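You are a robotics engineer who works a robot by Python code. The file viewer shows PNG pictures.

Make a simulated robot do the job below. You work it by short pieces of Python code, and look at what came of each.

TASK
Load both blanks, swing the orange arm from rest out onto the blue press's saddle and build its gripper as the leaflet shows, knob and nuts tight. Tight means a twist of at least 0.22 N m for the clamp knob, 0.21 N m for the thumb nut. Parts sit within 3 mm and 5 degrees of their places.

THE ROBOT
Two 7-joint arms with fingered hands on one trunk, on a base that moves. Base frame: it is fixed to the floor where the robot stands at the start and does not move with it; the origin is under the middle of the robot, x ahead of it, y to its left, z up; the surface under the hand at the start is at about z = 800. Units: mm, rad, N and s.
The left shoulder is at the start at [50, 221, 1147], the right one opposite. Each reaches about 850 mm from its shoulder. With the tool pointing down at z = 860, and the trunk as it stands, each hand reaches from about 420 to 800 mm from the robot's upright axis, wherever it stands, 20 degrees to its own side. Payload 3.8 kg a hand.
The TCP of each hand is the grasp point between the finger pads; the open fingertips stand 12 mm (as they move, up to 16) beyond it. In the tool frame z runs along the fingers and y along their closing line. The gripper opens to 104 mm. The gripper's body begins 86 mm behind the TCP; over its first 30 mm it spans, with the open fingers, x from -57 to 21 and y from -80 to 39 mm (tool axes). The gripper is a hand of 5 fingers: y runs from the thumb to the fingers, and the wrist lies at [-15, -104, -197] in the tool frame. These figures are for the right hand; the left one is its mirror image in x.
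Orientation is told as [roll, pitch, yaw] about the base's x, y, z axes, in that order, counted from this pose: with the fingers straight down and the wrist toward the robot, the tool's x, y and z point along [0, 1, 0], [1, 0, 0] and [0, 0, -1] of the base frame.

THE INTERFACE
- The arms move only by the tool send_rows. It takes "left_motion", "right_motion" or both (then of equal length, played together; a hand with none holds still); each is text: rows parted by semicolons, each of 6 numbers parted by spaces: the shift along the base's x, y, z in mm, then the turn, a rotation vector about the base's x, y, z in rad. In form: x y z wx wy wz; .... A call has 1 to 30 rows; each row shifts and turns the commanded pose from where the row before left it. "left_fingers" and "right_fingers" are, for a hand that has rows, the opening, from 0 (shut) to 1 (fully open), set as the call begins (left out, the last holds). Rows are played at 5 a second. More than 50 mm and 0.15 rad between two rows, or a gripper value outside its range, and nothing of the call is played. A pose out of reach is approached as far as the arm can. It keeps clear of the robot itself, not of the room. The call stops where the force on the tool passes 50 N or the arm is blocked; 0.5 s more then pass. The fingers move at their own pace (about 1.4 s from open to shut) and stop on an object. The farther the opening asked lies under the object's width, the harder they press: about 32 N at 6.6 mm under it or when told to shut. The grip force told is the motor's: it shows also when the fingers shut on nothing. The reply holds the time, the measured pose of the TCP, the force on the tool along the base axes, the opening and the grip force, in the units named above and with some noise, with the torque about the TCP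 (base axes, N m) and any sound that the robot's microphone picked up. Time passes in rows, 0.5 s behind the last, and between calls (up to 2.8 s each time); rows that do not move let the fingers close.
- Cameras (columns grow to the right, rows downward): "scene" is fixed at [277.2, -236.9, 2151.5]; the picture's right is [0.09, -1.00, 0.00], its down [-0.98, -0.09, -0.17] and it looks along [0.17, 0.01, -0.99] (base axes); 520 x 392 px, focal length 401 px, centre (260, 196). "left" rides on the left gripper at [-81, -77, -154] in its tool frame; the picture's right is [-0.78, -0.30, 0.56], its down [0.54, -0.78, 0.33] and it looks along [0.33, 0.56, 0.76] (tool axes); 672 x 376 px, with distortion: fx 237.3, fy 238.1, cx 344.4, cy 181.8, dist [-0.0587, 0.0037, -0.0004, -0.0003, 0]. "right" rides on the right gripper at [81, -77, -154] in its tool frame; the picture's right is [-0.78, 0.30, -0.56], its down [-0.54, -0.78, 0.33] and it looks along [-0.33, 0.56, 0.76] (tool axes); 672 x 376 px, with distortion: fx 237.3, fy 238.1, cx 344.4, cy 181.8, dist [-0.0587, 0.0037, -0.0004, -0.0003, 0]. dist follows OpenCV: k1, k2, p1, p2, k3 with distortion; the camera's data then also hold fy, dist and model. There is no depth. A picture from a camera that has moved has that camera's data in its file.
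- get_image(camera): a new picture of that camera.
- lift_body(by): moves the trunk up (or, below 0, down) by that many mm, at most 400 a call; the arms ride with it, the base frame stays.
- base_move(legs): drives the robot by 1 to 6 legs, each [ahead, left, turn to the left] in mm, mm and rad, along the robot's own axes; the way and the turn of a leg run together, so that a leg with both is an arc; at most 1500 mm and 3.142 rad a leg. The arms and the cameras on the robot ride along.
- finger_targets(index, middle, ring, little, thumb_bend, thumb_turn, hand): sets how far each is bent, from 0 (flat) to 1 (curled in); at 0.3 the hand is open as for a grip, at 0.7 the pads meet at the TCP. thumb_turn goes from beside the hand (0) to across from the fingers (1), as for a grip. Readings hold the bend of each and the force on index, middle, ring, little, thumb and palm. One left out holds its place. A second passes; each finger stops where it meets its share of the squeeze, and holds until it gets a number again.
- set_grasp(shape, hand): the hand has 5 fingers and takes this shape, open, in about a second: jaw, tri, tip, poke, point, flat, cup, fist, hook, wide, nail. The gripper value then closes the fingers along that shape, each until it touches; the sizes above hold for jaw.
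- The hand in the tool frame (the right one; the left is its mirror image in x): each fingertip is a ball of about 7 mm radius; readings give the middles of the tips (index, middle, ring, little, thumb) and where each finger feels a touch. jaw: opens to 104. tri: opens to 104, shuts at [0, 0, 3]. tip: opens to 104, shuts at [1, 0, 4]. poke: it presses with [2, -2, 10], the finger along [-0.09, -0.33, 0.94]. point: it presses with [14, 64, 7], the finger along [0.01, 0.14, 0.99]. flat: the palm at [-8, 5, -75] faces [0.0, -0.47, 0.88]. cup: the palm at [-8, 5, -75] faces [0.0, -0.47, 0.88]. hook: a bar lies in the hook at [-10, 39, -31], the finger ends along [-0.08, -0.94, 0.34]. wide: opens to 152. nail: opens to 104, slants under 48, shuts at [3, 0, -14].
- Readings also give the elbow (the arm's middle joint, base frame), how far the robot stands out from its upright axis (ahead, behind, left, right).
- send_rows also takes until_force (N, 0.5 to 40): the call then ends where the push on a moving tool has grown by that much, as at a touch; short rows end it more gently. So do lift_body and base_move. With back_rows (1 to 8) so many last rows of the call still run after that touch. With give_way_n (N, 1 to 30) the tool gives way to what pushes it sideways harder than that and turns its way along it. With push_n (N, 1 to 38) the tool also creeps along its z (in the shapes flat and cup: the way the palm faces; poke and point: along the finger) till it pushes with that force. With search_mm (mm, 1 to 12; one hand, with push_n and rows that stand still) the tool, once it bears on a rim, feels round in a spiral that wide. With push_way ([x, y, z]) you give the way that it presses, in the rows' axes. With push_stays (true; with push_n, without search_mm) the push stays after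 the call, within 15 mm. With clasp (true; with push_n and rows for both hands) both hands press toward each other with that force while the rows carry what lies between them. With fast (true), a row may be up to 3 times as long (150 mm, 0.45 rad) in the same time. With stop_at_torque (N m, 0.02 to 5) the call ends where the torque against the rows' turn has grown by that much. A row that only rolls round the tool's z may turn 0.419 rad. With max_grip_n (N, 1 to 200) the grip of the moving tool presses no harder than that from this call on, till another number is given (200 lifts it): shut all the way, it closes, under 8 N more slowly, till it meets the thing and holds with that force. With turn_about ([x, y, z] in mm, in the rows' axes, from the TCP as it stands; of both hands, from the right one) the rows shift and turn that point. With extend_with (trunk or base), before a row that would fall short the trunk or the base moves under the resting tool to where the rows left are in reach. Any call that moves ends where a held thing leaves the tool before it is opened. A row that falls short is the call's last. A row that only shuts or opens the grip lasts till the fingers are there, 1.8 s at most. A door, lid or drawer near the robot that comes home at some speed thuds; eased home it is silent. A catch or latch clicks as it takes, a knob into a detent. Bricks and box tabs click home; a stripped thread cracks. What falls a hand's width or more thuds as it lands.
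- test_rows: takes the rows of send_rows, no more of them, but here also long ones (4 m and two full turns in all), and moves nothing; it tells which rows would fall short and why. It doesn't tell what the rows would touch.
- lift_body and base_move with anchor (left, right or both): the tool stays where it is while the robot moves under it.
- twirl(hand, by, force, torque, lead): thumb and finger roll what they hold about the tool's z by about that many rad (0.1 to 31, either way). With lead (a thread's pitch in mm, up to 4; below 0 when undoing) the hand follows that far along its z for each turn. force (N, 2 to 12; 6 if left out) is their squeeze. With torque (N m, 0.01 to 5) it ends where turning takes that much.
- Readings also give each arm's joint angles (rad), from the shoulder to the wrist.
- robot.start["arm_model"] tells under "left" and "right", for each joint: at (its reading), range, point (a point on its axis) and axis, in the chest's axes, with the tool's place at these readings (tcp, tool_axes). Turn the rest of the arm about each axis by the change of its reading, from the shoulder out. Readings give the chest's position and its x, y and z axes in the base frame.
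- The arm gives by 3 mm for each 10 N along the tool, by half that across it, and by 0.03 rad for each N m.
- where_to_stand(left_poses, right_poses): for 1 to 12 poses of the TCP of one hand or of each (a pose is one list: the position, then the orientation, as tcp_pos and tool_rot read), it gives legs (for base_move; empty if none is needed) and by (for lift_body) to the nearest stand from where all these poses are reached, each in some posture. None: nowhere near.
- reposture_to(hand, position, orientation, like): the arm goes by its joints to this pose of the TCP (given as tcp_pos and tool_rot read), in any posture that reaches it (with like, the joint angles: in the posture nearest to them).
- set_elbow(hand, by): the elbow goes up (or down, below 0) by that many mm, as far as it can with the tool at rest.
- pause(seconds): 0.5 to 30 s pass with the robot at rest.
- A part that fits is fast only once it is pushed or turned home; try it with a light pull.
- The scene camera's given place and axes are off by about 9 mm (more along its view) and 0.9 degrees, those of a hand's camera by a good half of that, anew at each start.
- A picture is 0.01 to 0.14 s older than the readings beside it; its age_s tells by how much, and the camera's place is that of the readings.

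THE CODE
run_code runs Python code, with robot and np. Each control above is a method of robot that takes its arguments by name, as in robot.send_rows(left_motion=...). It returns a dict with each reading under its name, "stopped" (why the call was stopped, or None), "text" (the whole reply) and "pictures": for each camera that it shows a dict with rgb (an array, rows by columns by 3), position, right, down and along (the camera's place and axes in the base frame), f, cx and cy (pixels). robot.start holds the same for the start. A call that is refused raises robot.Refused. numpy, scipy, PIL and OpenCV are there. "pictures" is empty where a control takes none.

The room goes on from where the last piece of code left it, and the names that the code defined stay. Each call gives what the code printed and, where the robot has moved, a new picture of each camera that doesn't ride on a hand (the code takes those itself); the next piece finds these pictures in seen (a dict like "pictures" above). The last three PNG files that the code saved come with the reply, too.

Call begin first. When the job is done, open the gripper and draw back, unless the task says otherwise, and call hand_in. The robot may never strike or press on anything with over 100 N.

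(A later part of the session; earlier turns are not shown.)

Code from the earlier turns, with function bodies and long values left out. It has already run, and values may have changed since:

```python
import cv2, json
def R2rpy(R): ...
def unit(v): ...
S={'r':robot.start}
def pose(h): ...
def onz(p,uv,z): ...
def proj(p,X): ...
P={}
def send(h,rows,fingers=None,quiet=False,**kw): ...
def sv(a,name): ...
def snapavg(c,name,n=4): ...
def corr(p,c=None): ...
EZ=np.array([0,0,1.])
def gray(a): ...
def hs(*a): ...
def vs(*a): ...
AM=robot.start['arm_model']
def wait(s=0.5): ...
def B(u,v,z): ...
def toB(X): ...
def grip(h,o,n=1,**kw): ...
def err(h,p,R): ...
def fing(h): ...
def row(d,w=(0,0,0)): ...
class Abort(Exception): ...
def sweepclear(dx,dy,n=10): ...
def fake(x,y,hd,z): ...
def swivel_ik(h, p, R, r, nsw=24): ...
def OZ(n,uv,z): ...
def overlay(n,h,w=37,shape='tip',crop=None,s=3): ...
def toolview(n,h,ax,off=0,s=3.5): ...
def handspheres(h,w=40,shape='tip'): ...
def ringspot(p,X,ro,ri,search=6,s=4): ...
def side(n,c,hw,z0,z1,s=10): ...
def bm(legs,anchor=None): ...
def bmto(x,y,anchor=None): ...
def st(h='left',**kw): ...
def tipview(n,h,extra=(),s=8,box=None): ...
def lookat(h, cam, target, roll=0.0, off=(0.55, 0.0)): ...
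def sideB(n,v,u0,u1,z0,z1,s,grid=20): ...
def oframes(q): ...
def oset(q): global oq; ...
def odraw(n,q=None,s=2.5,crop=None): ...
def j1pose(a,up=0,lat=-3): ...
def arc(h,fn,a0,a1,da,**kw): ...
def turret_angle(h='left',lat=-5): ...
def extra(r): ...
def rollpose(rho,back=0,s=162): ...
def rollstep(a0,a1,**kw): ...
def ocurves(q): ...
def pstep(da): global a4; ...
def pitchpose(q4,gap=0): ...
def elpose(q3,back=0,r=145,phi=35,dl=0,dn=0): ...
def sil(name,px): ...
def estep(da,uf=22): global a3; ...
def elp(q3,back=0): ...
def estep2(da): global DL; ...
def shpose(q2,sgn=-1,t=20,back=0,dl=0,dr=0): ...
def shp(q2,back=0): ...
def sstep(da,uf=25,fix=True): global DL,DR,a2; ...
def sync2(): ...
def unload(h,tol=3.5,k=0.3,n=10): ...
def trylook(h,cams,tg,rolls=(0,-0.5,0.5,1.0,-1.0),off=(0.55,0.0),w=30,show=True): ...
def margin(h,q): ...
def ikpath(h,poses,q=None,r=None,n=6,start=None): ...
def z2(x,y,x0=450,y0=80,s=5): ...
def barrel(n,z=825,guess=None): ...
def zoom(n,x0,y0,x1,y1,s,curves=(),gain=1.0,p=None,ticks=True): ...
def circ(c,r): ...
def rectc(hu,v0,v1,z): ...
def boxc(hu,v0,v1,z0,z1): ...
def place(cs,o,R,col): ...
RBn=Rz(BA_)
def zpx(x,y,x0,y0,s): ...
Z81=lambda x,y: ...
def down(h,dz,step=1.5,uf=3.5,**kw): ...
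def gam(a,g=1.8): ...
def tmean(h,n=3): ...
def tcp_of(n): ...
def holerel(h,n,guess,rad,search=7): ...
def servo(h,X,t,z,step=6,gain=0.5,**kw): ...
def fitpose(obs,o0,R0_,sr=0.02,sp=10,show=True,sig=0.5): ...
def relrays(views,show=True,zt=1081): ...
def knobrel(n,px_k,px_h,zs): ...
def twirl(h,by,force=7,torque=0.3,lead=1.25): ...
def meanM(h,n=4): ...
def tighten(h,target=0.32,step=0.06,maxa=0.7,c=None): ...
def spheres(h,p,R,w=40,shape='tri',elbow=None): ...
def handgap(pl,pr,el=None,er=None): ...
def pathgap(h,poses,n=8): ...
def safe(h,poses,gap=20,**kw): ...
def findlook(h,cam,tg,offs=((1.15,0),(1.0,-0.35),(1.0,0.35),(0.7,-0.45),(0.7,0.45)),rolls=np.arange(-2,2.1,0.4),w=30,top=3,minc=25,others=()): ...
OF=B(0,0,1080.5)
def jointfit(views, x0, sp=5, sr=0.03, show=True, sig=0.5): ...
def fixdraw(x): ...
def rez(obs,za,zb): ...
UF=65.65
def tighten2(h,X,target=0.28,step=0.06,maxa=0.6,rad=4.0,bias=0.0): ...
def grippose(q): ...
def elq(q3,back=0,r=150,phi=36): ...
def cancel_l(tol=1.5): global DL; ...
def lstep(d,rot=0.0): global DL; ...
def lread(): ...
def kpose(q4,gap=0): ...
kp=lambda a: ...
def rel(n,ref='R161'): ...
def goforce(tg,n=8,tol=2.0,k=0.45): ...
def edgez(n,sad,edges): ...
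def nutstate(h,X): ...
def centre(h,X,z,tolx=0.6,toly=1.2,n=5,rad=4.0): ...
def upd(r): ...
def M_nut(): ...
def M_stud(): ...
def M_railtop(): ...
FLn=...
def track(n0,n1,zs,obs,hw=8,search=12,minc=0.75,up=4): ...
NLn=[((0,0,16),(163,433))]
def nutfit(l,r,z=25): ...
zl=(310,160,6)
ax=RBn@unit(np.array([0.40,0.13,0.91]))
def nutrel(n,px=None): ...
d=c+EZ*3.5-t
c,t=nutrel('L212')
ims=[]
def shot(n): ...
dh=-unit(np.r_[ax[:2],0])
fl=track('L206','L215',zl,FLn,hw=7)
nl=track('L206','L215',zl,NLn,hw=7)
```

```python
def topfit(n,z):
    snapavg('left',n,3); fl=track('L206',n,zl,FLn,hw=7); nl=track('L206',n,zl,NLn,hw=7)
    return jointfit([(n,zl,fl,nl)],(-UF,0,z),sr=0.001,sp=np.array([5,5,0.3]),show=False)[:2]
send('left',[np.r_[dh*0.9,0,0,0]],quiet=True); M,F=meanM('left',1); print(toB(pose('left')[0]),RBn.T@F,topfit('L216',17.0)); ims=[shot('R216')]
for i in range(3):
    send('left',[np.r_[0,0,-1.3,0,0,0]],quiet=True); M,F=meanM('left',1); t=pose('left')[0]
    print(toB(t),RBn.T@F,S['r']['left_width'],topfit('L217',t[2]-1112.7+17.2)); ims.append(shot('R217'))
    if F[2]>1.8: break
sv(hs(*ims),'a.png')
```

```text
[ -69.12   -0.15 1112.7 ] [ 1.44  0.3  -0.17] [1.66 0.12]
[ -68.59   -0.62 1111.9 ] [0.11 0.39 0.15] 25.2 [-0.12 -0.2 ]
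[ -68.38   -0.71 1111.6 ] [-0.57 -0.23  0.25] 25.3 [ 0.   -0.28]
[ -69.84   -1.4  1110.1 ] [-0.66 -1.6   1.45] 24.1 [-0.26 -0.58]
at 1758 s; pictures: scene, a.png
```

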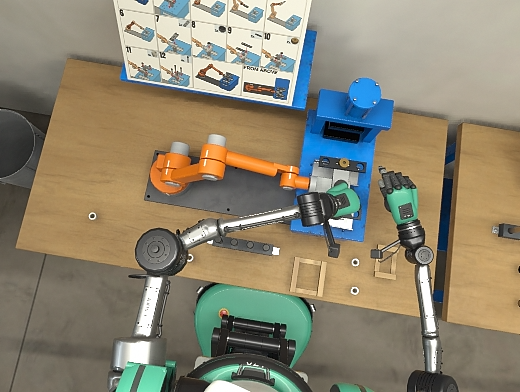

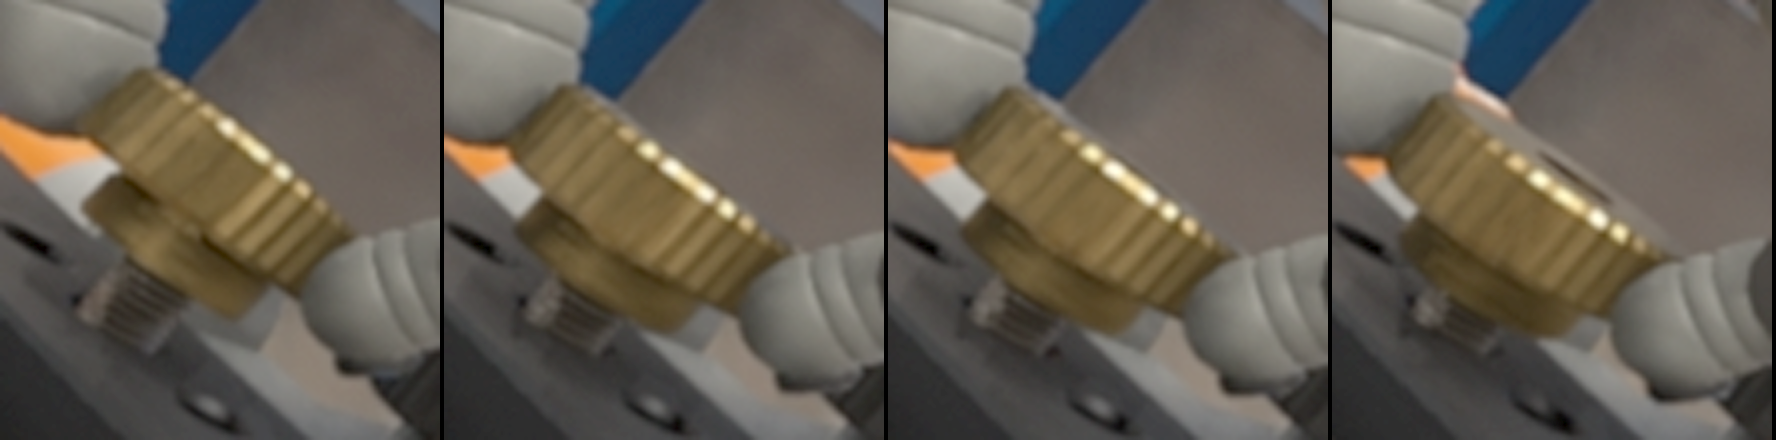

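```python
send('left',[np.r_[0.4,0.5,0,0,0,0]],quiet=True); M,F=meanM('left',1); print(toB(pose('left')[0]),RBn.T@F); a=shot('R218')
grip('left',0.33,n=3); wait(0.5)
snapavg('left','L219'); snapavg('right','R219'); print(topfit('L219',14))
cur=place([circ((0,0,16),12),circ((0,0,6),12.5),circ((0,0,16),4),circ((0,0,0),8)],OF+RBn@np.array([-UF,0,13.5]),RBn,(0,255,0))+place(M_stud()+M_railtop(),OF+RBn@np.array([-UF,0,0]),RBn,(255,0,0))
sv(hs(zoom('L219',310,160,400,325,6,gain=1.5),zoom('R219',90,45,210,175,7,cur,gain=1.5),a),'a.png')
```

```text
[ -69.64   -1.39 1109.9 ] [-2.38 -2.22  1.1 ]
[ 0.24 -0.69]
at 1762 s; pictures: scene, a.png
```

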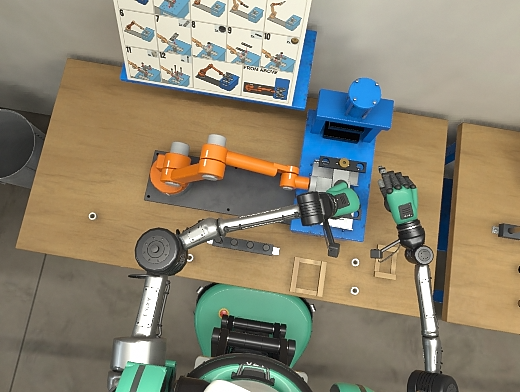

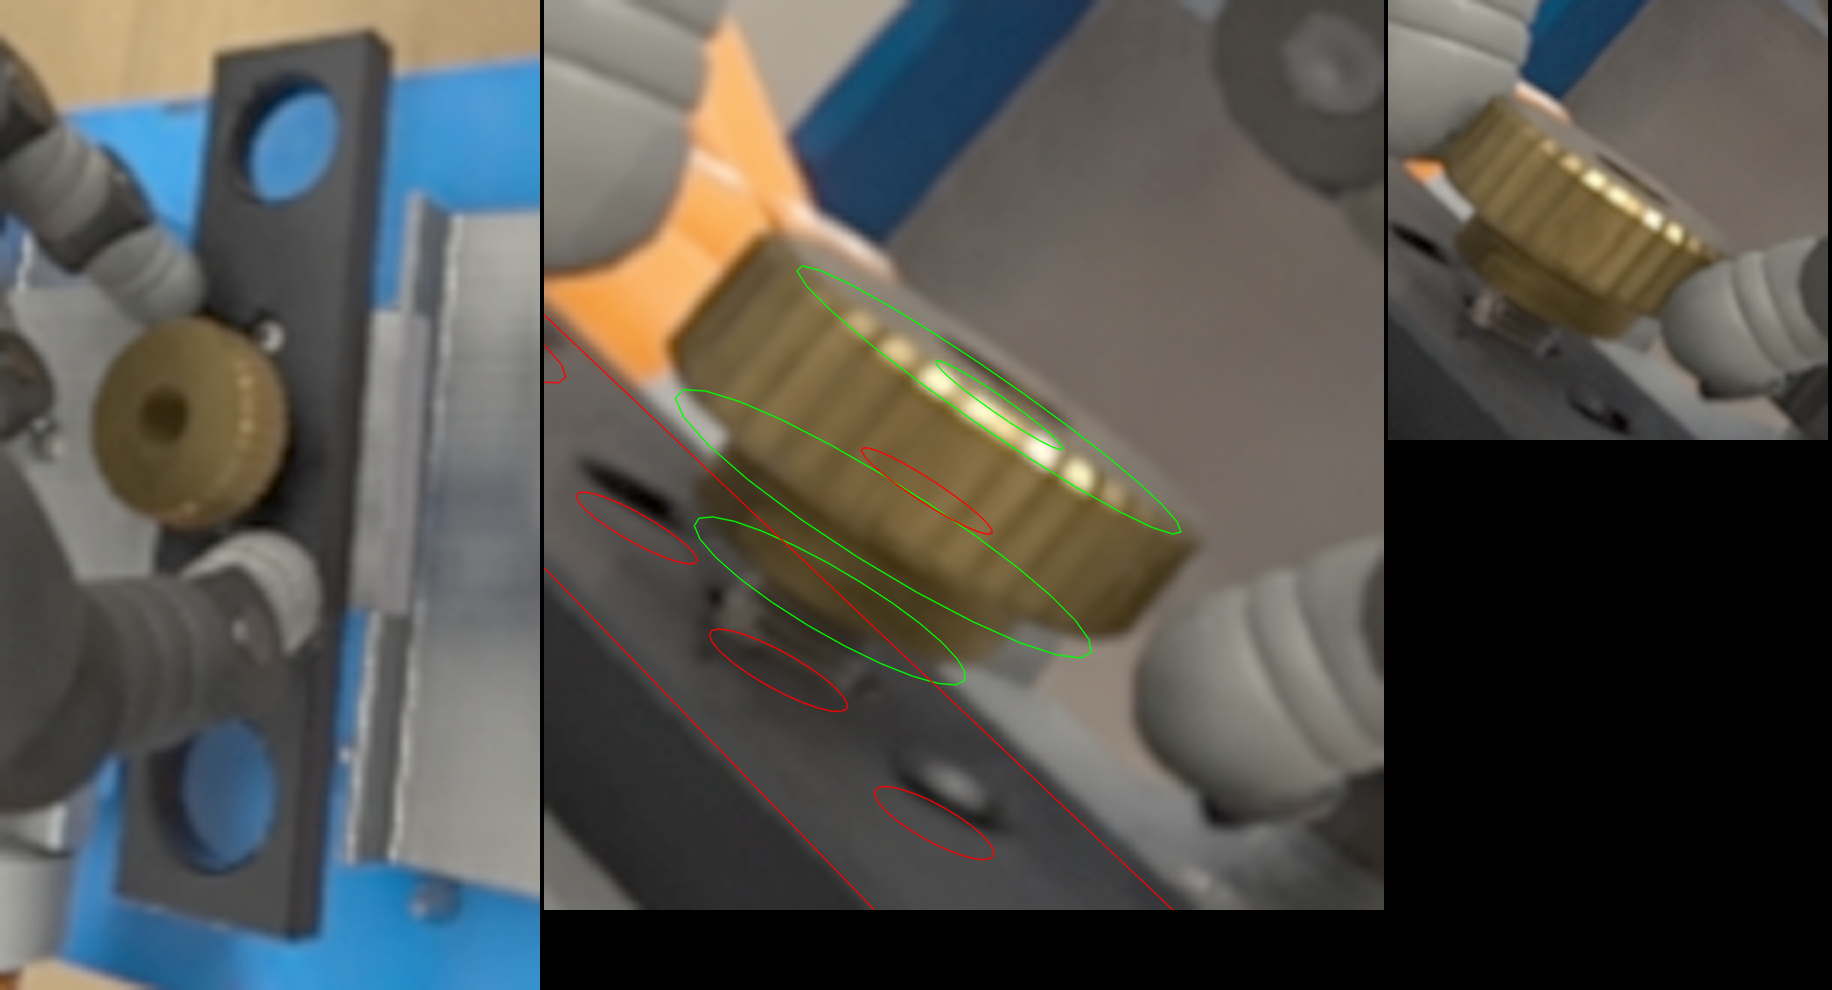

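```python
t,R=pose('left')
X=centre('left',np.r_[B(-UF-1.5,-1,0)[:2],1111.0],1110,tolx=0.8)
r=twirl('left',13,force=6,torque=0.08)
snapavg('left','L220'); snapavg('right','R220')
sv(hs(zoom('L220',310,160,400,325,6,gain=1.5),zoom('R220',90,45,210,175,7,gain=1.5)),'a.png')
```

```text
score 0.85 in tool [0.25 3.07] t [ 438.4 -444.2 1108.8]
score 0.85 in tool [1.74 2.09] t [ 437.9 -444.8 1110.3]
score 0.82 in tool [0.25 1.59] t [ 438.6 -445.8 1108.6]
score 0.80 in tool [ 2.32 -0.08] t [ 438.3 -447.3 1110.5]
score 0.78 in tool [-0.44 -0.98] t [ 440.9 -446.4 1109.6]
t 1810.0 [ -65.18   -2.22 1107.7 ] [ 0.  -0.  -1.1] F [0.2, -0.4, -0.6] w 34.4 stopped: None {'fingers rolled': 13.003, 'strokes': 21} {'left_mean force': [-0.11, -0.37, -0.12]}
at 1810 s; pictures: scene, a.png
```

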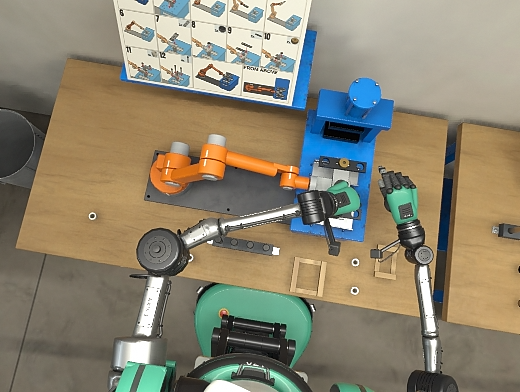

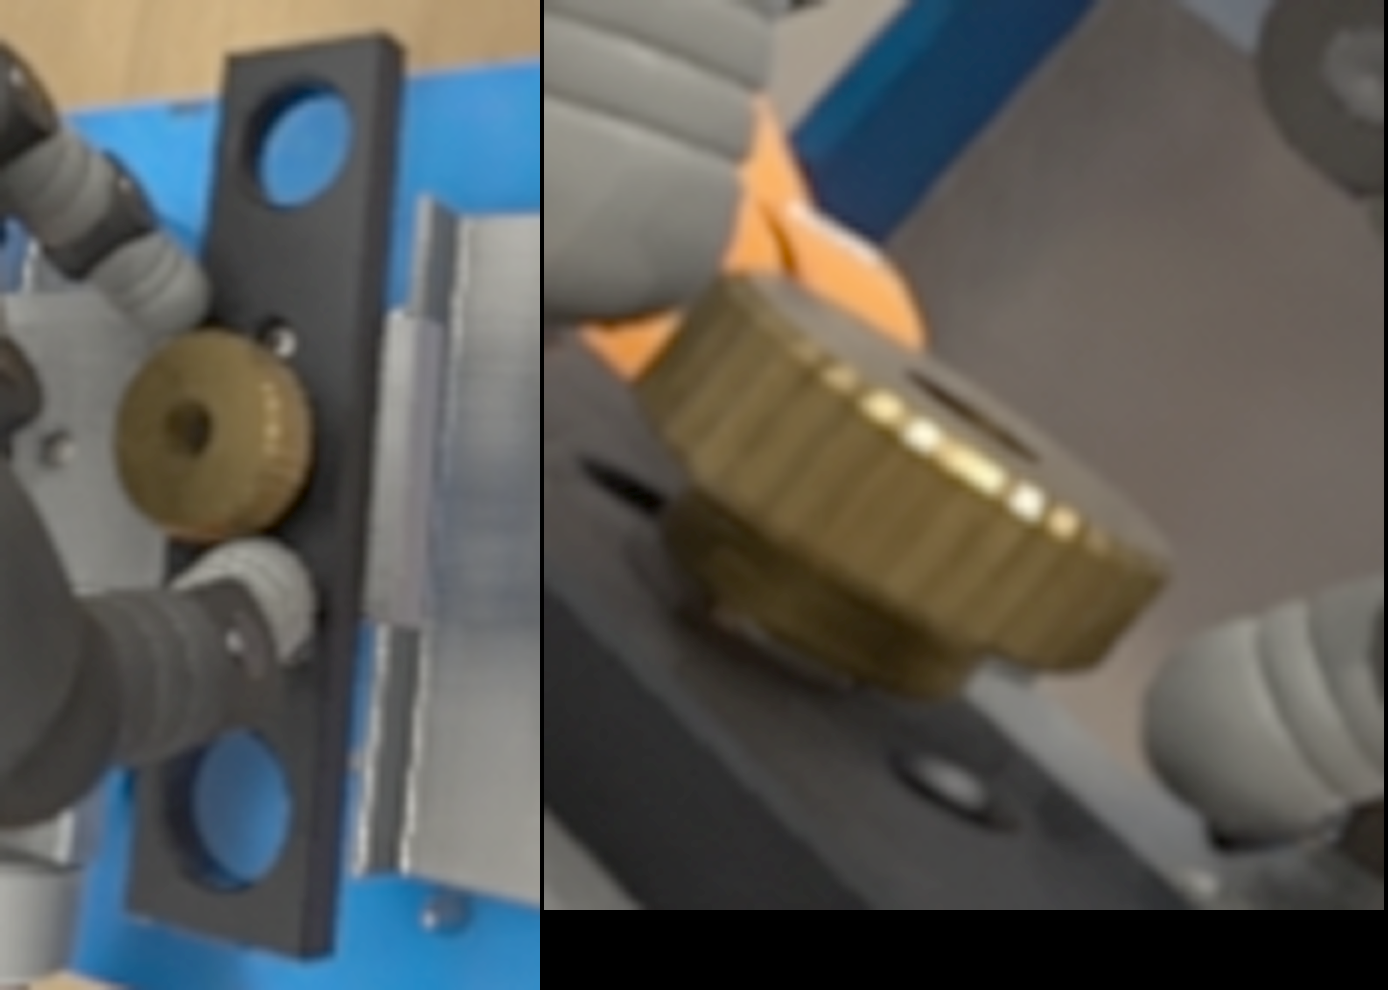

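```python
r=twirl('left',15,force=6,torque=0.08)
snapavg('left','L221'); snapavg('right','R221')
sv(hs(zoom('L221',310,160,400,325,6,gain=1.5),zoom('R221',90,45,210,175,7,gain=1.8)),'a.png')
```

```text
t 1840.6 [ -66.18   -2.28 1106.2 ] [-0.  -0.  -1.1] F [0.1, 0.3, 0.3] w 28.5 stopped: the twist at the wrist rose to the torque asked for {'fingers rolled': 9.442, 'strokes': 14} {'left_mean force': [-0.14, 0.93, -0.03]}
at 1841 s; pictures: scene, a.png
```

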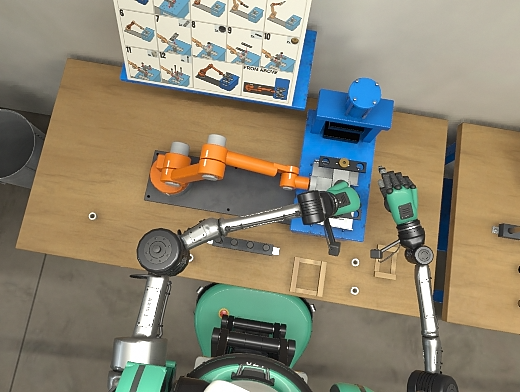

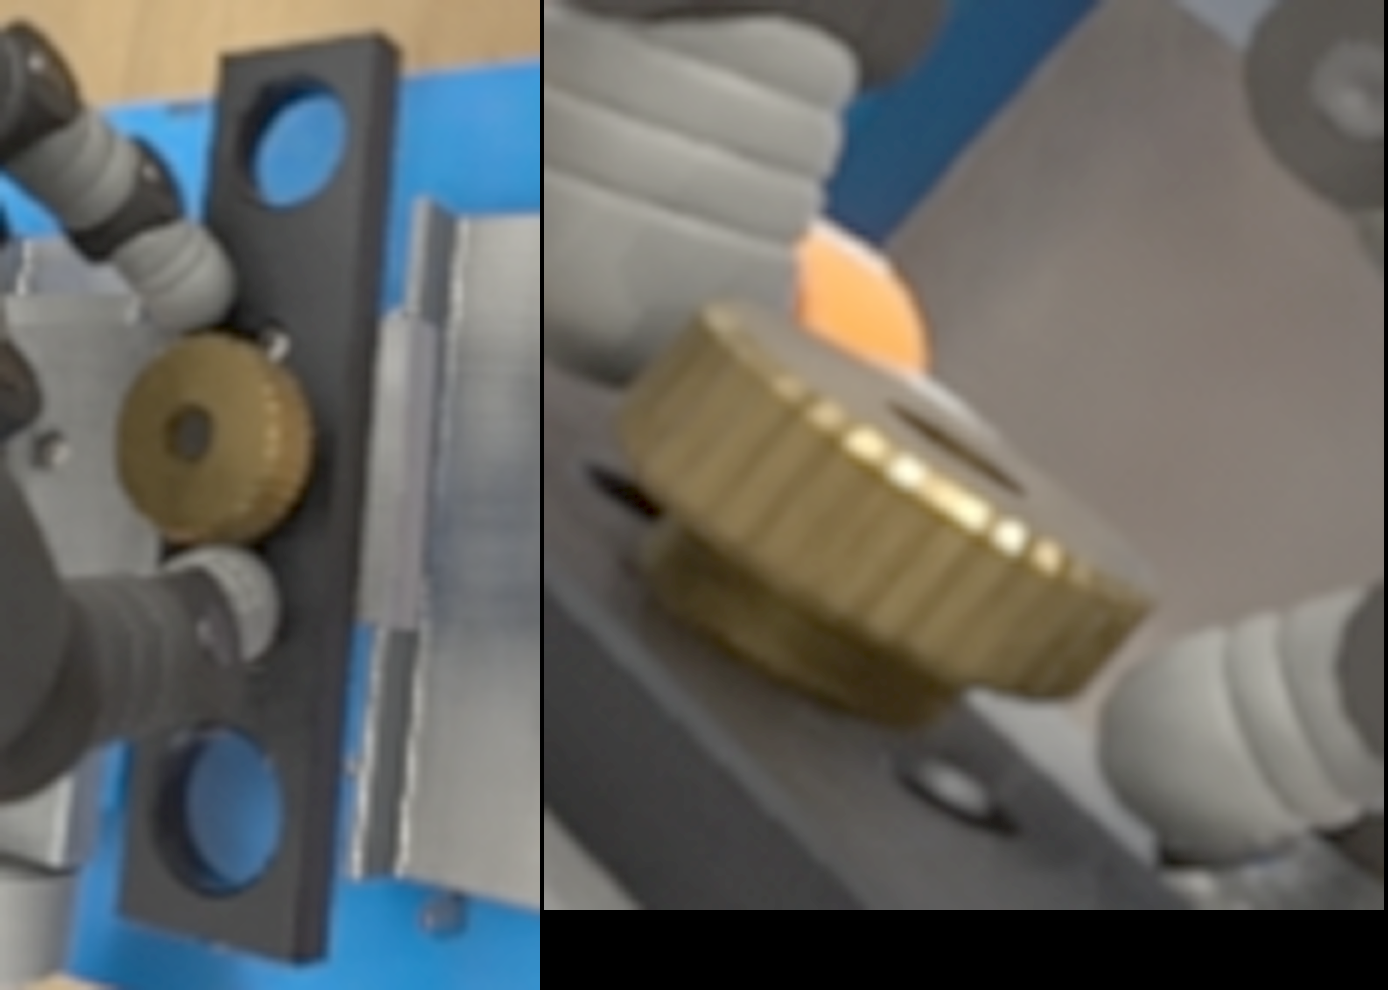

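```python
grip('left',0.37,n=3)
send('left',[np.r_[0,0,0,0,0,0.05]]*7,quiet=True,until_force=4); wait(0.6)
t,R=pose('left'); X=centre('left',np.r_[t[:2],1106.0],1105.2,tolx=0.7,n=7)
for o in (28,24.5,21.3):
    grip('left',o/104,n=3,max_grip_n=24); X=nutstate('left',X)
```

```text
score 0.88 in tool [ 0.3  -0.97] t [ 440.7 -447.3 1106. ]
w 27.9 ff [0.1, 0.1, 0.0, 0.1, 0.3] F [-0.97  0.57  0.04] M [-0.01 -0.03 -0.01] nut in tool [-0.46 -1.55] (0.88) t [ 441.6 -446.9 1107.3] tips [[0.3, 22.4, 3.6], [-0.3, -23.1, 3.3]] [None, None, None, None, [-0.3, -15.3, 2.7]]
w 24.8 ff [0.4, 0.0, 0.0, 0.1, 1.2] F [-0.72  0.78  0.08] M [ 0.01 -0.01  0.  ] nut in tool [-0.98 -1.83] (0.90) t [ 441.4 -446.8 1107.3] tips [[0.2, 18.2, 3.5], [-0.7, -21.8, 3.6]] [[-0.1, 12.3, 4.0], None, None, None, [-0.1, -15.7, 3.7]]
w 23.3 ff [5.6, 0.1, 0.1, 0.1, 6.9] F [-1.18  1.17  0.11] M [ 0.   -0.01  0.03] nut in tool [-1.16 -1.8 ] (0.94) t [ 441.4 -446.6 1107.2] tips [[-1.5, 17.6, 3.8], [-0.1, -19.9, 2.9]] [[-1.1, 12.4, 3.8], None, None, None, [0.5, -13.9, 3.6]]
at 1851 s; pictures: scene
```

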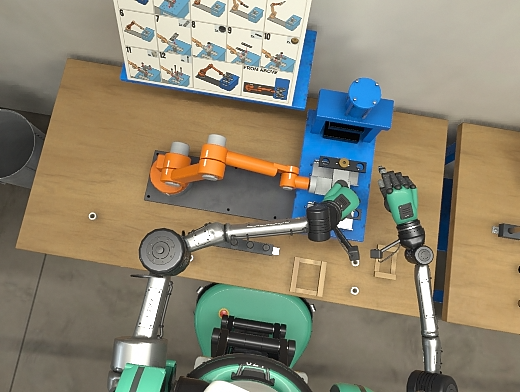

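```python
snapavg('left','L222'); snapavg('right','R222')
sv(hs(zoom('L222',310,160,400,325,6,gain=1.5),zoom('R222',90,45,210,175,7,gain=1.8)),'a.png')
```

```text
at 1851 s; pictures: a.png
```

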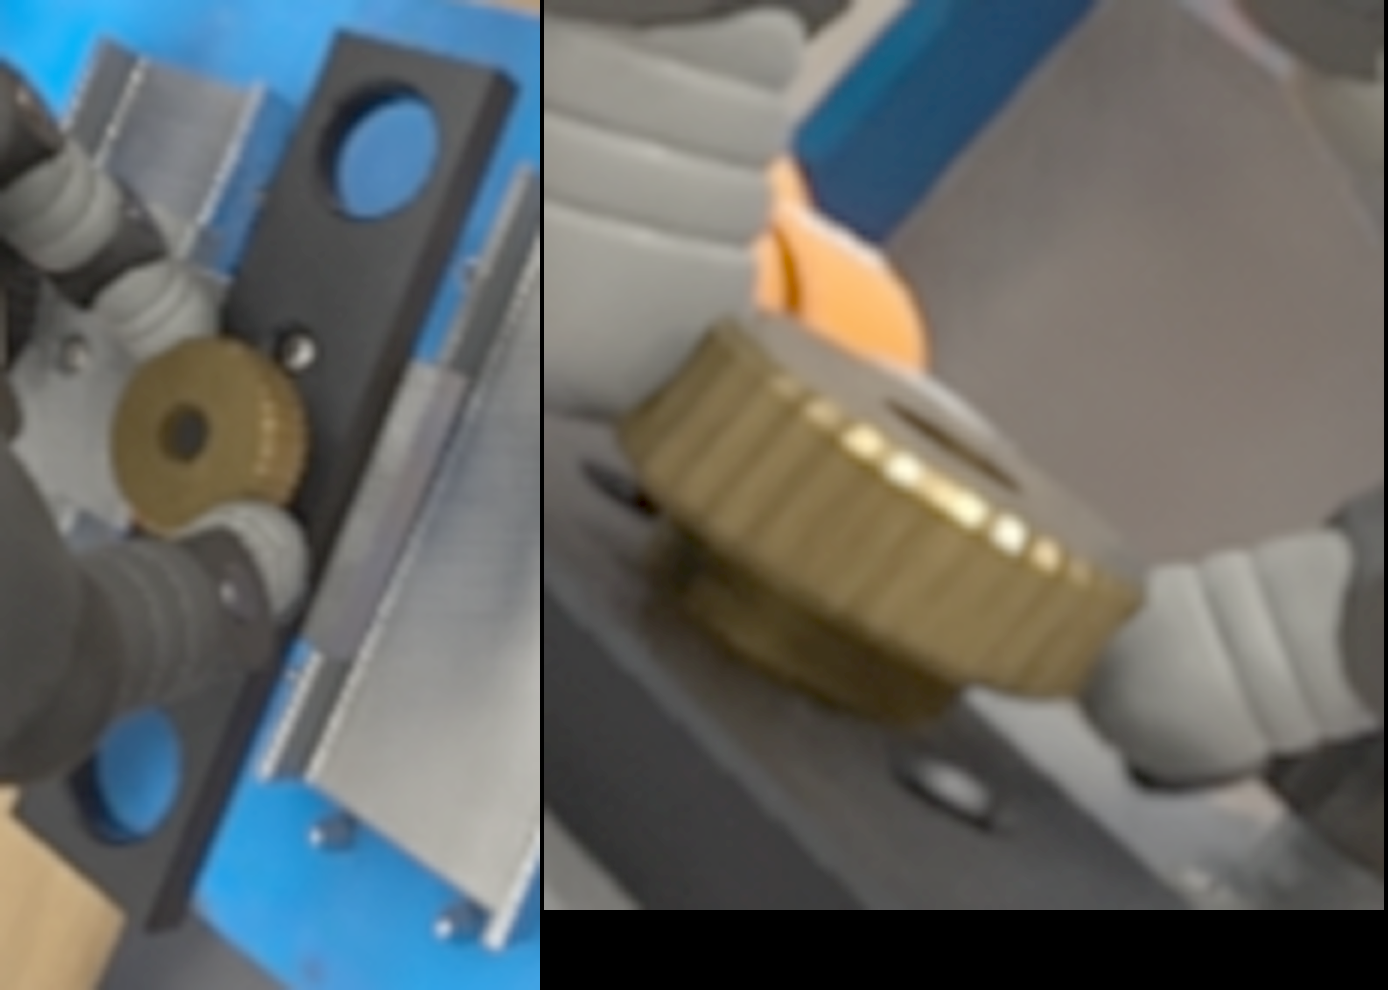

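```python
for o in (18.2,15.1):
    grip('left',o/104,n=3,max_grip_n=24); X=nutstate('left',X)
log=tighten2('left',X,target=0.262,step=0.05,maxa=0.3,bias=-0.5)
```

```text
w 21.4 ff [13.0, 0.0, 0.0, 0.0, 14.3] F [-2.06  0.22  0.29] M [-0.02  0.01 -0.12] nut in tool [-0.37 -1.9 ] (0.94) t [ 440.8 -446.4 1106.3] tips [[-1.2, 16.1, 3.5], [0.4, -20.5, 3.3]] [[-0.2, 11.7, 3.8], None, None, None, [0.2, -15.3, 3.2]]
w 20.2 ff [21.2, 0.1, 0.1, 0.1, 22.8] F [-1.91  0.61  0.19] M [ 0.   -0.01 -0.1 ] nut in tool [-0.61 -1.71] (0.95) t [ 440.8 -446.4 1106.2] tips [[-1.2, 16.1, 3.5], [1.3, -19.1, 2.6]] [[-0.1, 12.2, 3.7], None, None, None, [0.1, -14.9, 3.0]]
a 0.05 yaw -0.798 T -0.072 F [-1.12  0.9   0.74] nut in tool [-1.33 -0.91] (0.94) t [ 440.8 -446.2 1106.1] w 20.2 ff [21.5, 0.0, 0.0, 0.0, 22.4]  
a 0.10 yaw -0.852 T -0.039 F [0.2  0.84 0.71] nut in tool [-0.76 -0.71] (0.94) t [ 440.9 -446.  1106. ] w 20.4 ff [21.7, 0.0, 0.0, 0.1, 22.3]  
a 0.15 yaw -0.898 T 0.009 F [-0.66  0.82  0.47] nut in tool [0.67 0.67] (0.94) t [ 439.1 -446.2 1106.3] w 20.5 ff [22.7, 0.1, 0.0, 0.1, 23.7]  
a 0.20 yaw -0.941 T 0.080 F [-0.44  0.19  1.01] nut in tool [0.5  1.07] (0.92) t [ 439.1 -446.3 1106.4] w 20.0 ff [22.4, 0.0, 0.0, 0.0, 23.0]  
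a 0.25 yaw -0.993 T 0.186 F [-0.53  0.65  0.94] nut in tool [ 1.08 -0.93] (0.90) t [ 438.9 -446.4 1106.3] w 20.0 ff [23.5, 0.1, 0.0, 0.0, 24.3]  
a 0.30 yaw -1.041 T 0.194 F [-3.52  0.9   0.31] nut in tool [ 1.95 -0.31] (0.84) t [ 439.1 -446.5 1106.4] w 20.0 ff [22.2, 0.0, 0.0, 0.0, 25.1]
at 1868 s; pictures: scene
```

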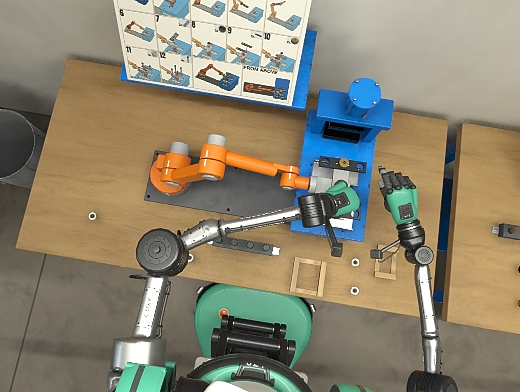

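```python
log=tighten2('left',X,target=0.262,step=0.04,maxa=0.2,bias=0.3)
```

```text
a 0.04 yaw -1.087 T 0.190 F [-4.71 -0.49 -0.18] nut in tool [ 1.32 -0.22] (0.83) t [ 439.1 -446.4 1106.5] w 19.7 ff [22.1, 0.0, 0.0, 0.0, 24.5]  
a 0.08 yaw -1.123 T 0.214 F [-4.86 -0.68 -0.08] nut in tool [ 1.2 -0.2] (0.86) t [ 438.8 -446.5 1106.4] w 19.7 ff [22.2, 0.1, 0.0, 0.0, 24.3]  
a 0.12 yaw -1.164 T 0.182 F [-4.7  -0.68  0.03] nut in tool [1.17 0.03] (0.85) t [ 438.8 -446.4 1106.4] w 20.2 ff [22.4, 0.1, 0.0, 0.1, 24.1]  
a 0.16 yaw -1.203 T 0.209 F [-4.26 -0.81  0.38] nut in tool [0.38 0.5 ] (0.82) t [ 439.1 -446.2 1106.4] w 20.2 ff [22.6, 0.0, 0.0, 0.0, 23.8]  
a 0.20 yaw -1.245 T 0.232 F [-4.71  0.78  0.5 ] nut in tool [0.73 0.1 ] (0.85) t [ 439.1 -446.4 1106.4] w 20.2 ff [22.0, 0.0, 0.0, 0.0, 24.6]
at 1879 s; pictures: scene
```

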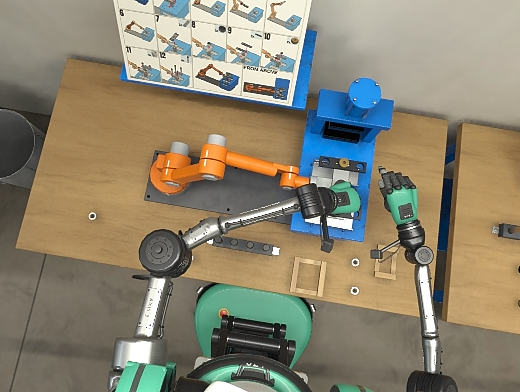

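```python
def knurl(n,c,z0=-7.5,z1=-2.5,r=12.6):
    p=corr(n); d=p['position']-c; a0=np.arctan2(d[1],d[0]); an=a0+np.linspace(-1.0,1.0,400); zs=np.linspace(z1,z0,24)
    Q=np.array([[c+np.array([r*np.cos(a),r*np.sin(a),z]) for a in an] for z in zs]); uv=proj(p,Q.reshape(-1,3)).reshape(24,400,2).astype(np.float32)
    im=cv2.remap(p['rgb'],uv[...,0],uv[...,1],cv2.INTER_CUBIC); return np.clip(im*2.0,0,255).astype(np.uint8)
ims=[]; cN=B(-UF+1.3,-0.3,1105.8)
snapavg('right','R223',6); print(meanM('left',8))
for i in range(2):
    log=tighten2('left',X,target=0.29,step=0.04,maxa=0.039,bias=0.3); snapavg('right','R22%d'%(4+i),6)
print(meanM('left',8))
k=vs(*[cv2.resize(knurl(n,cN),None,fx=3,fy=3) for n in('R222','R223','R224','R225')])
sv(vs(k,hs(*[zoom(n,95,80,185,155,5,gain=1.8) for n in('R223','R224','R225')])),'a.png')
```

```text
(array([0.01, 0.03, 0.22]), array([-4.5 ,  0.83,  0.26]))
a 0.04 yaw -1.282 T 0.217 F [-4.84 -0.18 -0.16] nut in tool [ 1.37 -0.37] (0.83) t [ 439.4 -446.2 1106.5] w 20.2 ff [22.5, 0.0, 0.0, 0.1, 24.0]  
a 0.04 yaw -1.321 T 0.231 F [-4.38 -0.34  0.  ] nut in tool [ 0.49 -0.54] (0.82) t [ 439.4 -446.  1106.5] w 20.2 ff [23.4, 0.0, 0.1, 0.0, 24.8]  
(array([0.  , 0.02, 0.23]), array([-4.71, -0.46, -0.03]))
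at 1891 s; pictures: scene, a.png
```

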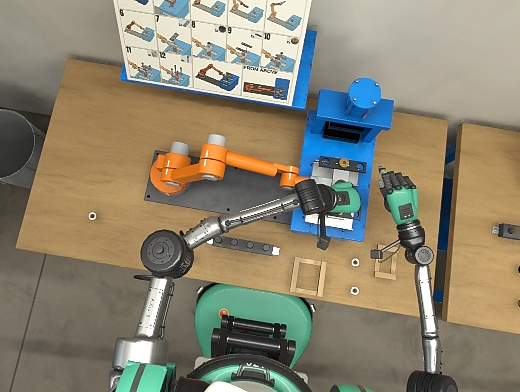

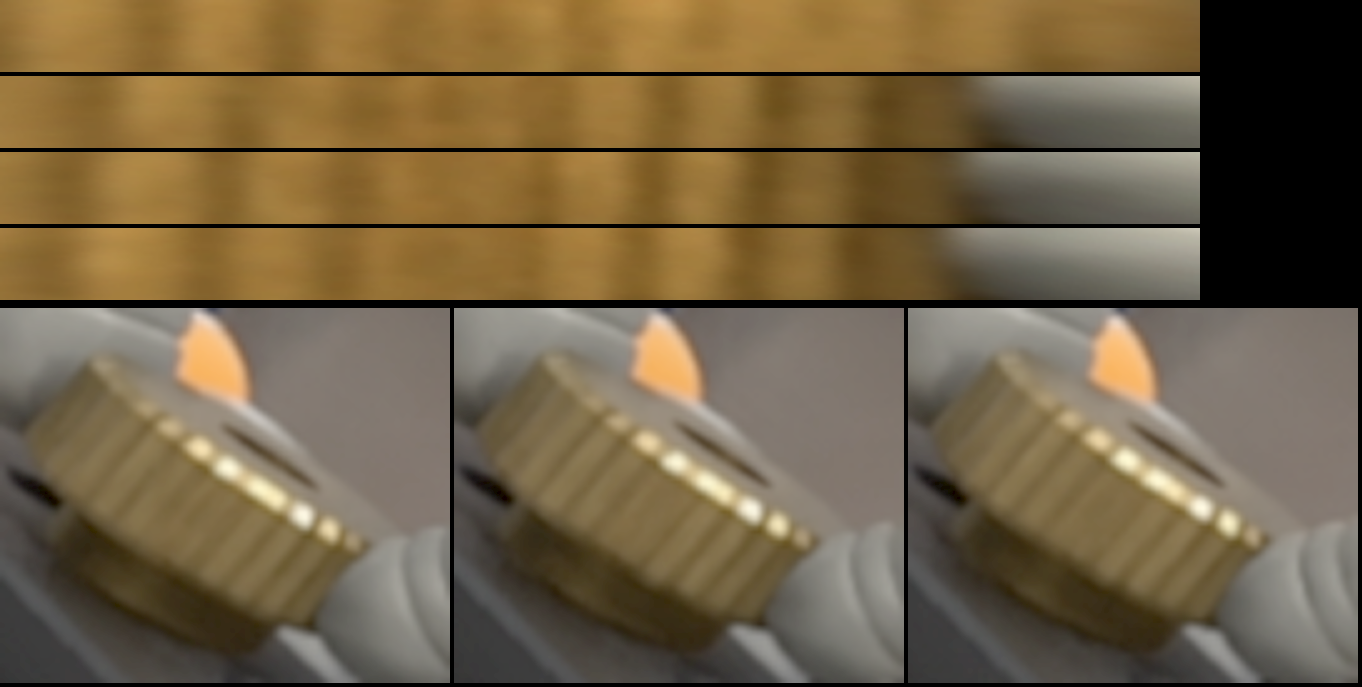

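```python
grip('left',0.37,n=3)
send('left',[np.r_[0,0,0,0,0,0.05]]*12,quiet=True,until_force=4); wait(0.6)
t,R=pose('left'); X=centre('left',np.r_[t[:2],1106.5],1105.5,tolx=0.7,n=7)
for o in (28,24.5,21.3):
    grip('left',o/104,n=3,max_grip_n=24)
X=nutstate('left',X)
```

```text
score 0.90 in tool [-1.69 -3.61] t [ 443.9 -446.4 1105.9]
score 0.88 in tool [-2.65 -0.18] t [ 441.5 -444.1 1105.6]
score 0.85 in tool [-0.89 -2.39] t [ 441.5 -446.3 1106. ]
score 0.86 in tool [-2.03 -1.96] t [ 440.3 -445.8 1105.2]
score 0.88 in tool [-0.92  1.52] t [ 438.  -445.1 1104.8]
score 0.89 in tool [2.22 1.26] t [ 437.5 -446.3 1105.5]
score 0.86 in tool [1.24 2.66] t [ 438.8 -445.  1106.1]
w 23.4 ff [7.4, 0.0, 0.0, 0.1, 10.0] F [-1.65  1.77  0.21] M [ 0.03 -0.02  0.07] nut in tool [-0.34 -0.62] (0.89) t [ 440.4 -446.2 1105.1] tips [[0.5, 17.7, 4.1], [0.3, -20.0, 3.3]] [[-1.2, 12.9, 4.5], None, None, None, [0.5, -14.8, 3.0]]
at 1909 s; pictures: scene
```

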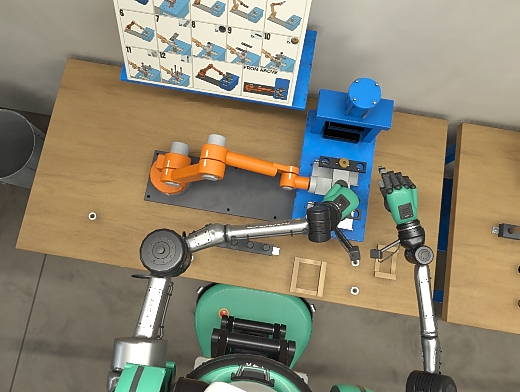

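```python
for o in (18.2,15.1):
    grip('left',o/104,n=3,max_grip_n=24)
X=nutstate('left',X)
log=tighten2('left',X,target=0.30,step=0.04,maxa=0.55,bias=0.0)
print(meanM('left',8))
```

```text
w 19.3 ff [18.0, 0.1, 0.0, 0.1, 20.5] F [-1.83  2.09  0.17] M [-0.01  0.01  0.09] nut in tool [-0.38 -0.59] (0.91) t [ 440.4 -446.1 1105.2] tips [[-0.1, 16.4, 4.5], [-0.8, -19.0, 3.5]] [[-0.6, 13.1, 4.8], None, None, None, [-0.6, -15.7, 1.8]]
a 0.04 yaw -0.780 T -0.050 F [-7.62 -1.22  0.31] nut in tool [ 0. -0.] (-1.00) t [ 427.7 -451.4 1106.8] w 14.6 ff [17.5, 0.0, 0.0, 0.0, 16.6]  
a 0.08 yaw -0.820 T -0.057 F [-17.52  -6.82   1.22] nut in tool [0.01 0.  ] (-1.00) t [ 428.2 -454.1 1107.6] w 8.8 ff [17.3, 0.0, 0.0, 0.0, 1.4]  
(array([-0.01,  0.05, -0.02]), array([-17.14,  -6.76,   1.34]))
at 1921 s; pictures: scene
```

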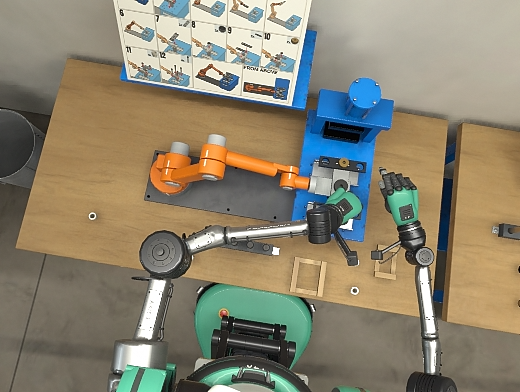

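```python
r=grip('left',0.5,n=3); wait(0.6); fing('left'); print(toB(pose('left')[0]),R2rpy(pose('left')[1]),S['r']['left_joint angles'],S['r']['left_elbow'],S['r']['chest position'],S['r']['robot x, y, heading'],pose('right')[0])
snapavg('left','L226'); snapavg('right','R226')
sv(vs(hs(P['R222']['rgb'][:250,:350],P['R226']['rgb'][:250,:350]),P['L226']['rgb']),'a.png')
for nm,b in (('rail',(10,70,110,170)),('farnut',(235,150,280,190)),('press',(260,110,370,220)),('bed',(20,230,250,340))):
    a_=gray(P['R225']['rgb'])[b[1]:b[3],b[0]:b[2]].astype(np.float32); b_=gray(P['R226']['rgb'])[b[1]:b[3],b[0]:b[2]].astype(np.float32)
    print(nm,cv2.phaseCorrelate(a_,b_,cv2.createHanningWindow(a_.shape[::-1],cv2.CV_32F)))
```

```text
left w 50.2 g 0.0 ff [0.0, 0.1, 0.0, 0.0, 0.0, 0.0] tips [[-0.3, 32.0, 3.4], [0.8, -34.1, 2.8]] F [-0.19, -0.21, -0.07] M [0.05, -0.03, 0.03]
[ -78.88   -9.35 1106.7 ] [-0.    0.   -0.81] [1.464, 0.099, -1.501, 1.438, 1.068, -1.079, 0.658] [276.7, -50.0, 1292.3] [-65.1, -254.0, 1326.2] [-40.2, -257.2, -0.048] [ 542.9 -549.8 1114.3]
rail ((3.084464940767745, -6.713559983742705), 0.591222179222107)
farnut ((0.8959975767465735, 0.05314533166924207), 1.0071044323841731)
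press ((0.08917529511115418, -0.3258769119500329), 0.9672117461098565)
bed ((-0.4217841537369651, -0.2836968437154255), 0.758346051507526)
at 1925 s; pictures: scene, a.png
```

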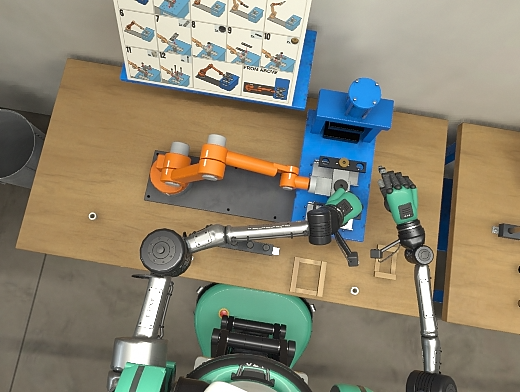

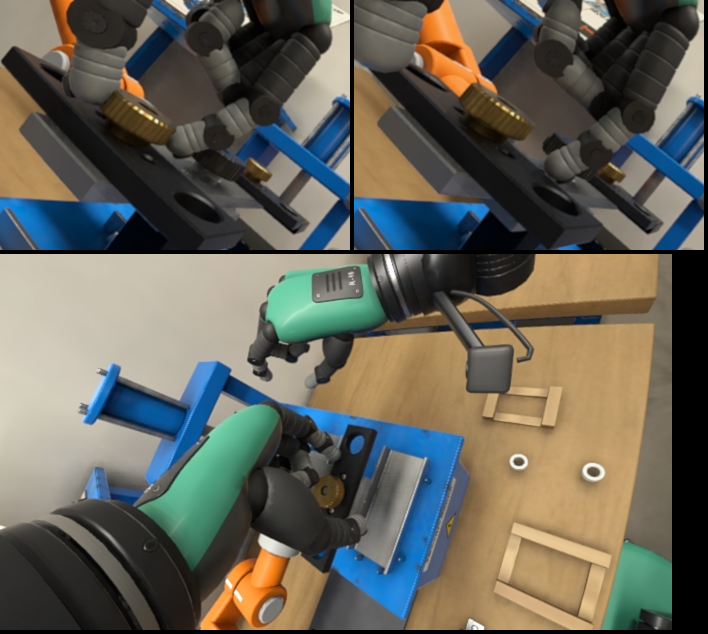

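```python
print(np.array(AM['left']['range']).T, S['r']['left_joint angles']); print(np.array(AM['right']['range']).T, S['r']['right_joint angles'])
print(handgap(pose('left'),pose('right'),S['r']['left_elbow'],S['r']['right_elbow']))
a=zoom('R225',0,0,330,330,3,gain=1.6); b=zoom('R226',0,0,330,330,3,gain=1.6)
sv(hs(a,b),'a.png')
ga=gray(a);gb=gray(b); sv(np.dstack([ga,gb,gb]).clip(0,255).astype(np.uint8),'b.png')
```

```text
[[-1.15 -0.4  -2.57  0.03 -2.86 -2.01 -3.  ]
 [ 2.97  2.57  2.57  2.51  2.86  2.01  3.  ]] [1.464, 0.099, -1.501, 1.438, 1.068, -1.079, 0.658]
[[-1.15 -0.4  -2.57  0.03 -2.86 -2.01 -3.  ]
 [ 2.97  2.57  2.57  2.51  2.86  2.01  3.  ]] [0.192, 0.84, -0.251, 1.682, 2.438, -0.206, -1.662]
(61, 'finger', 'thumb')
at 1925 s; pictures: a.png, b.png
```

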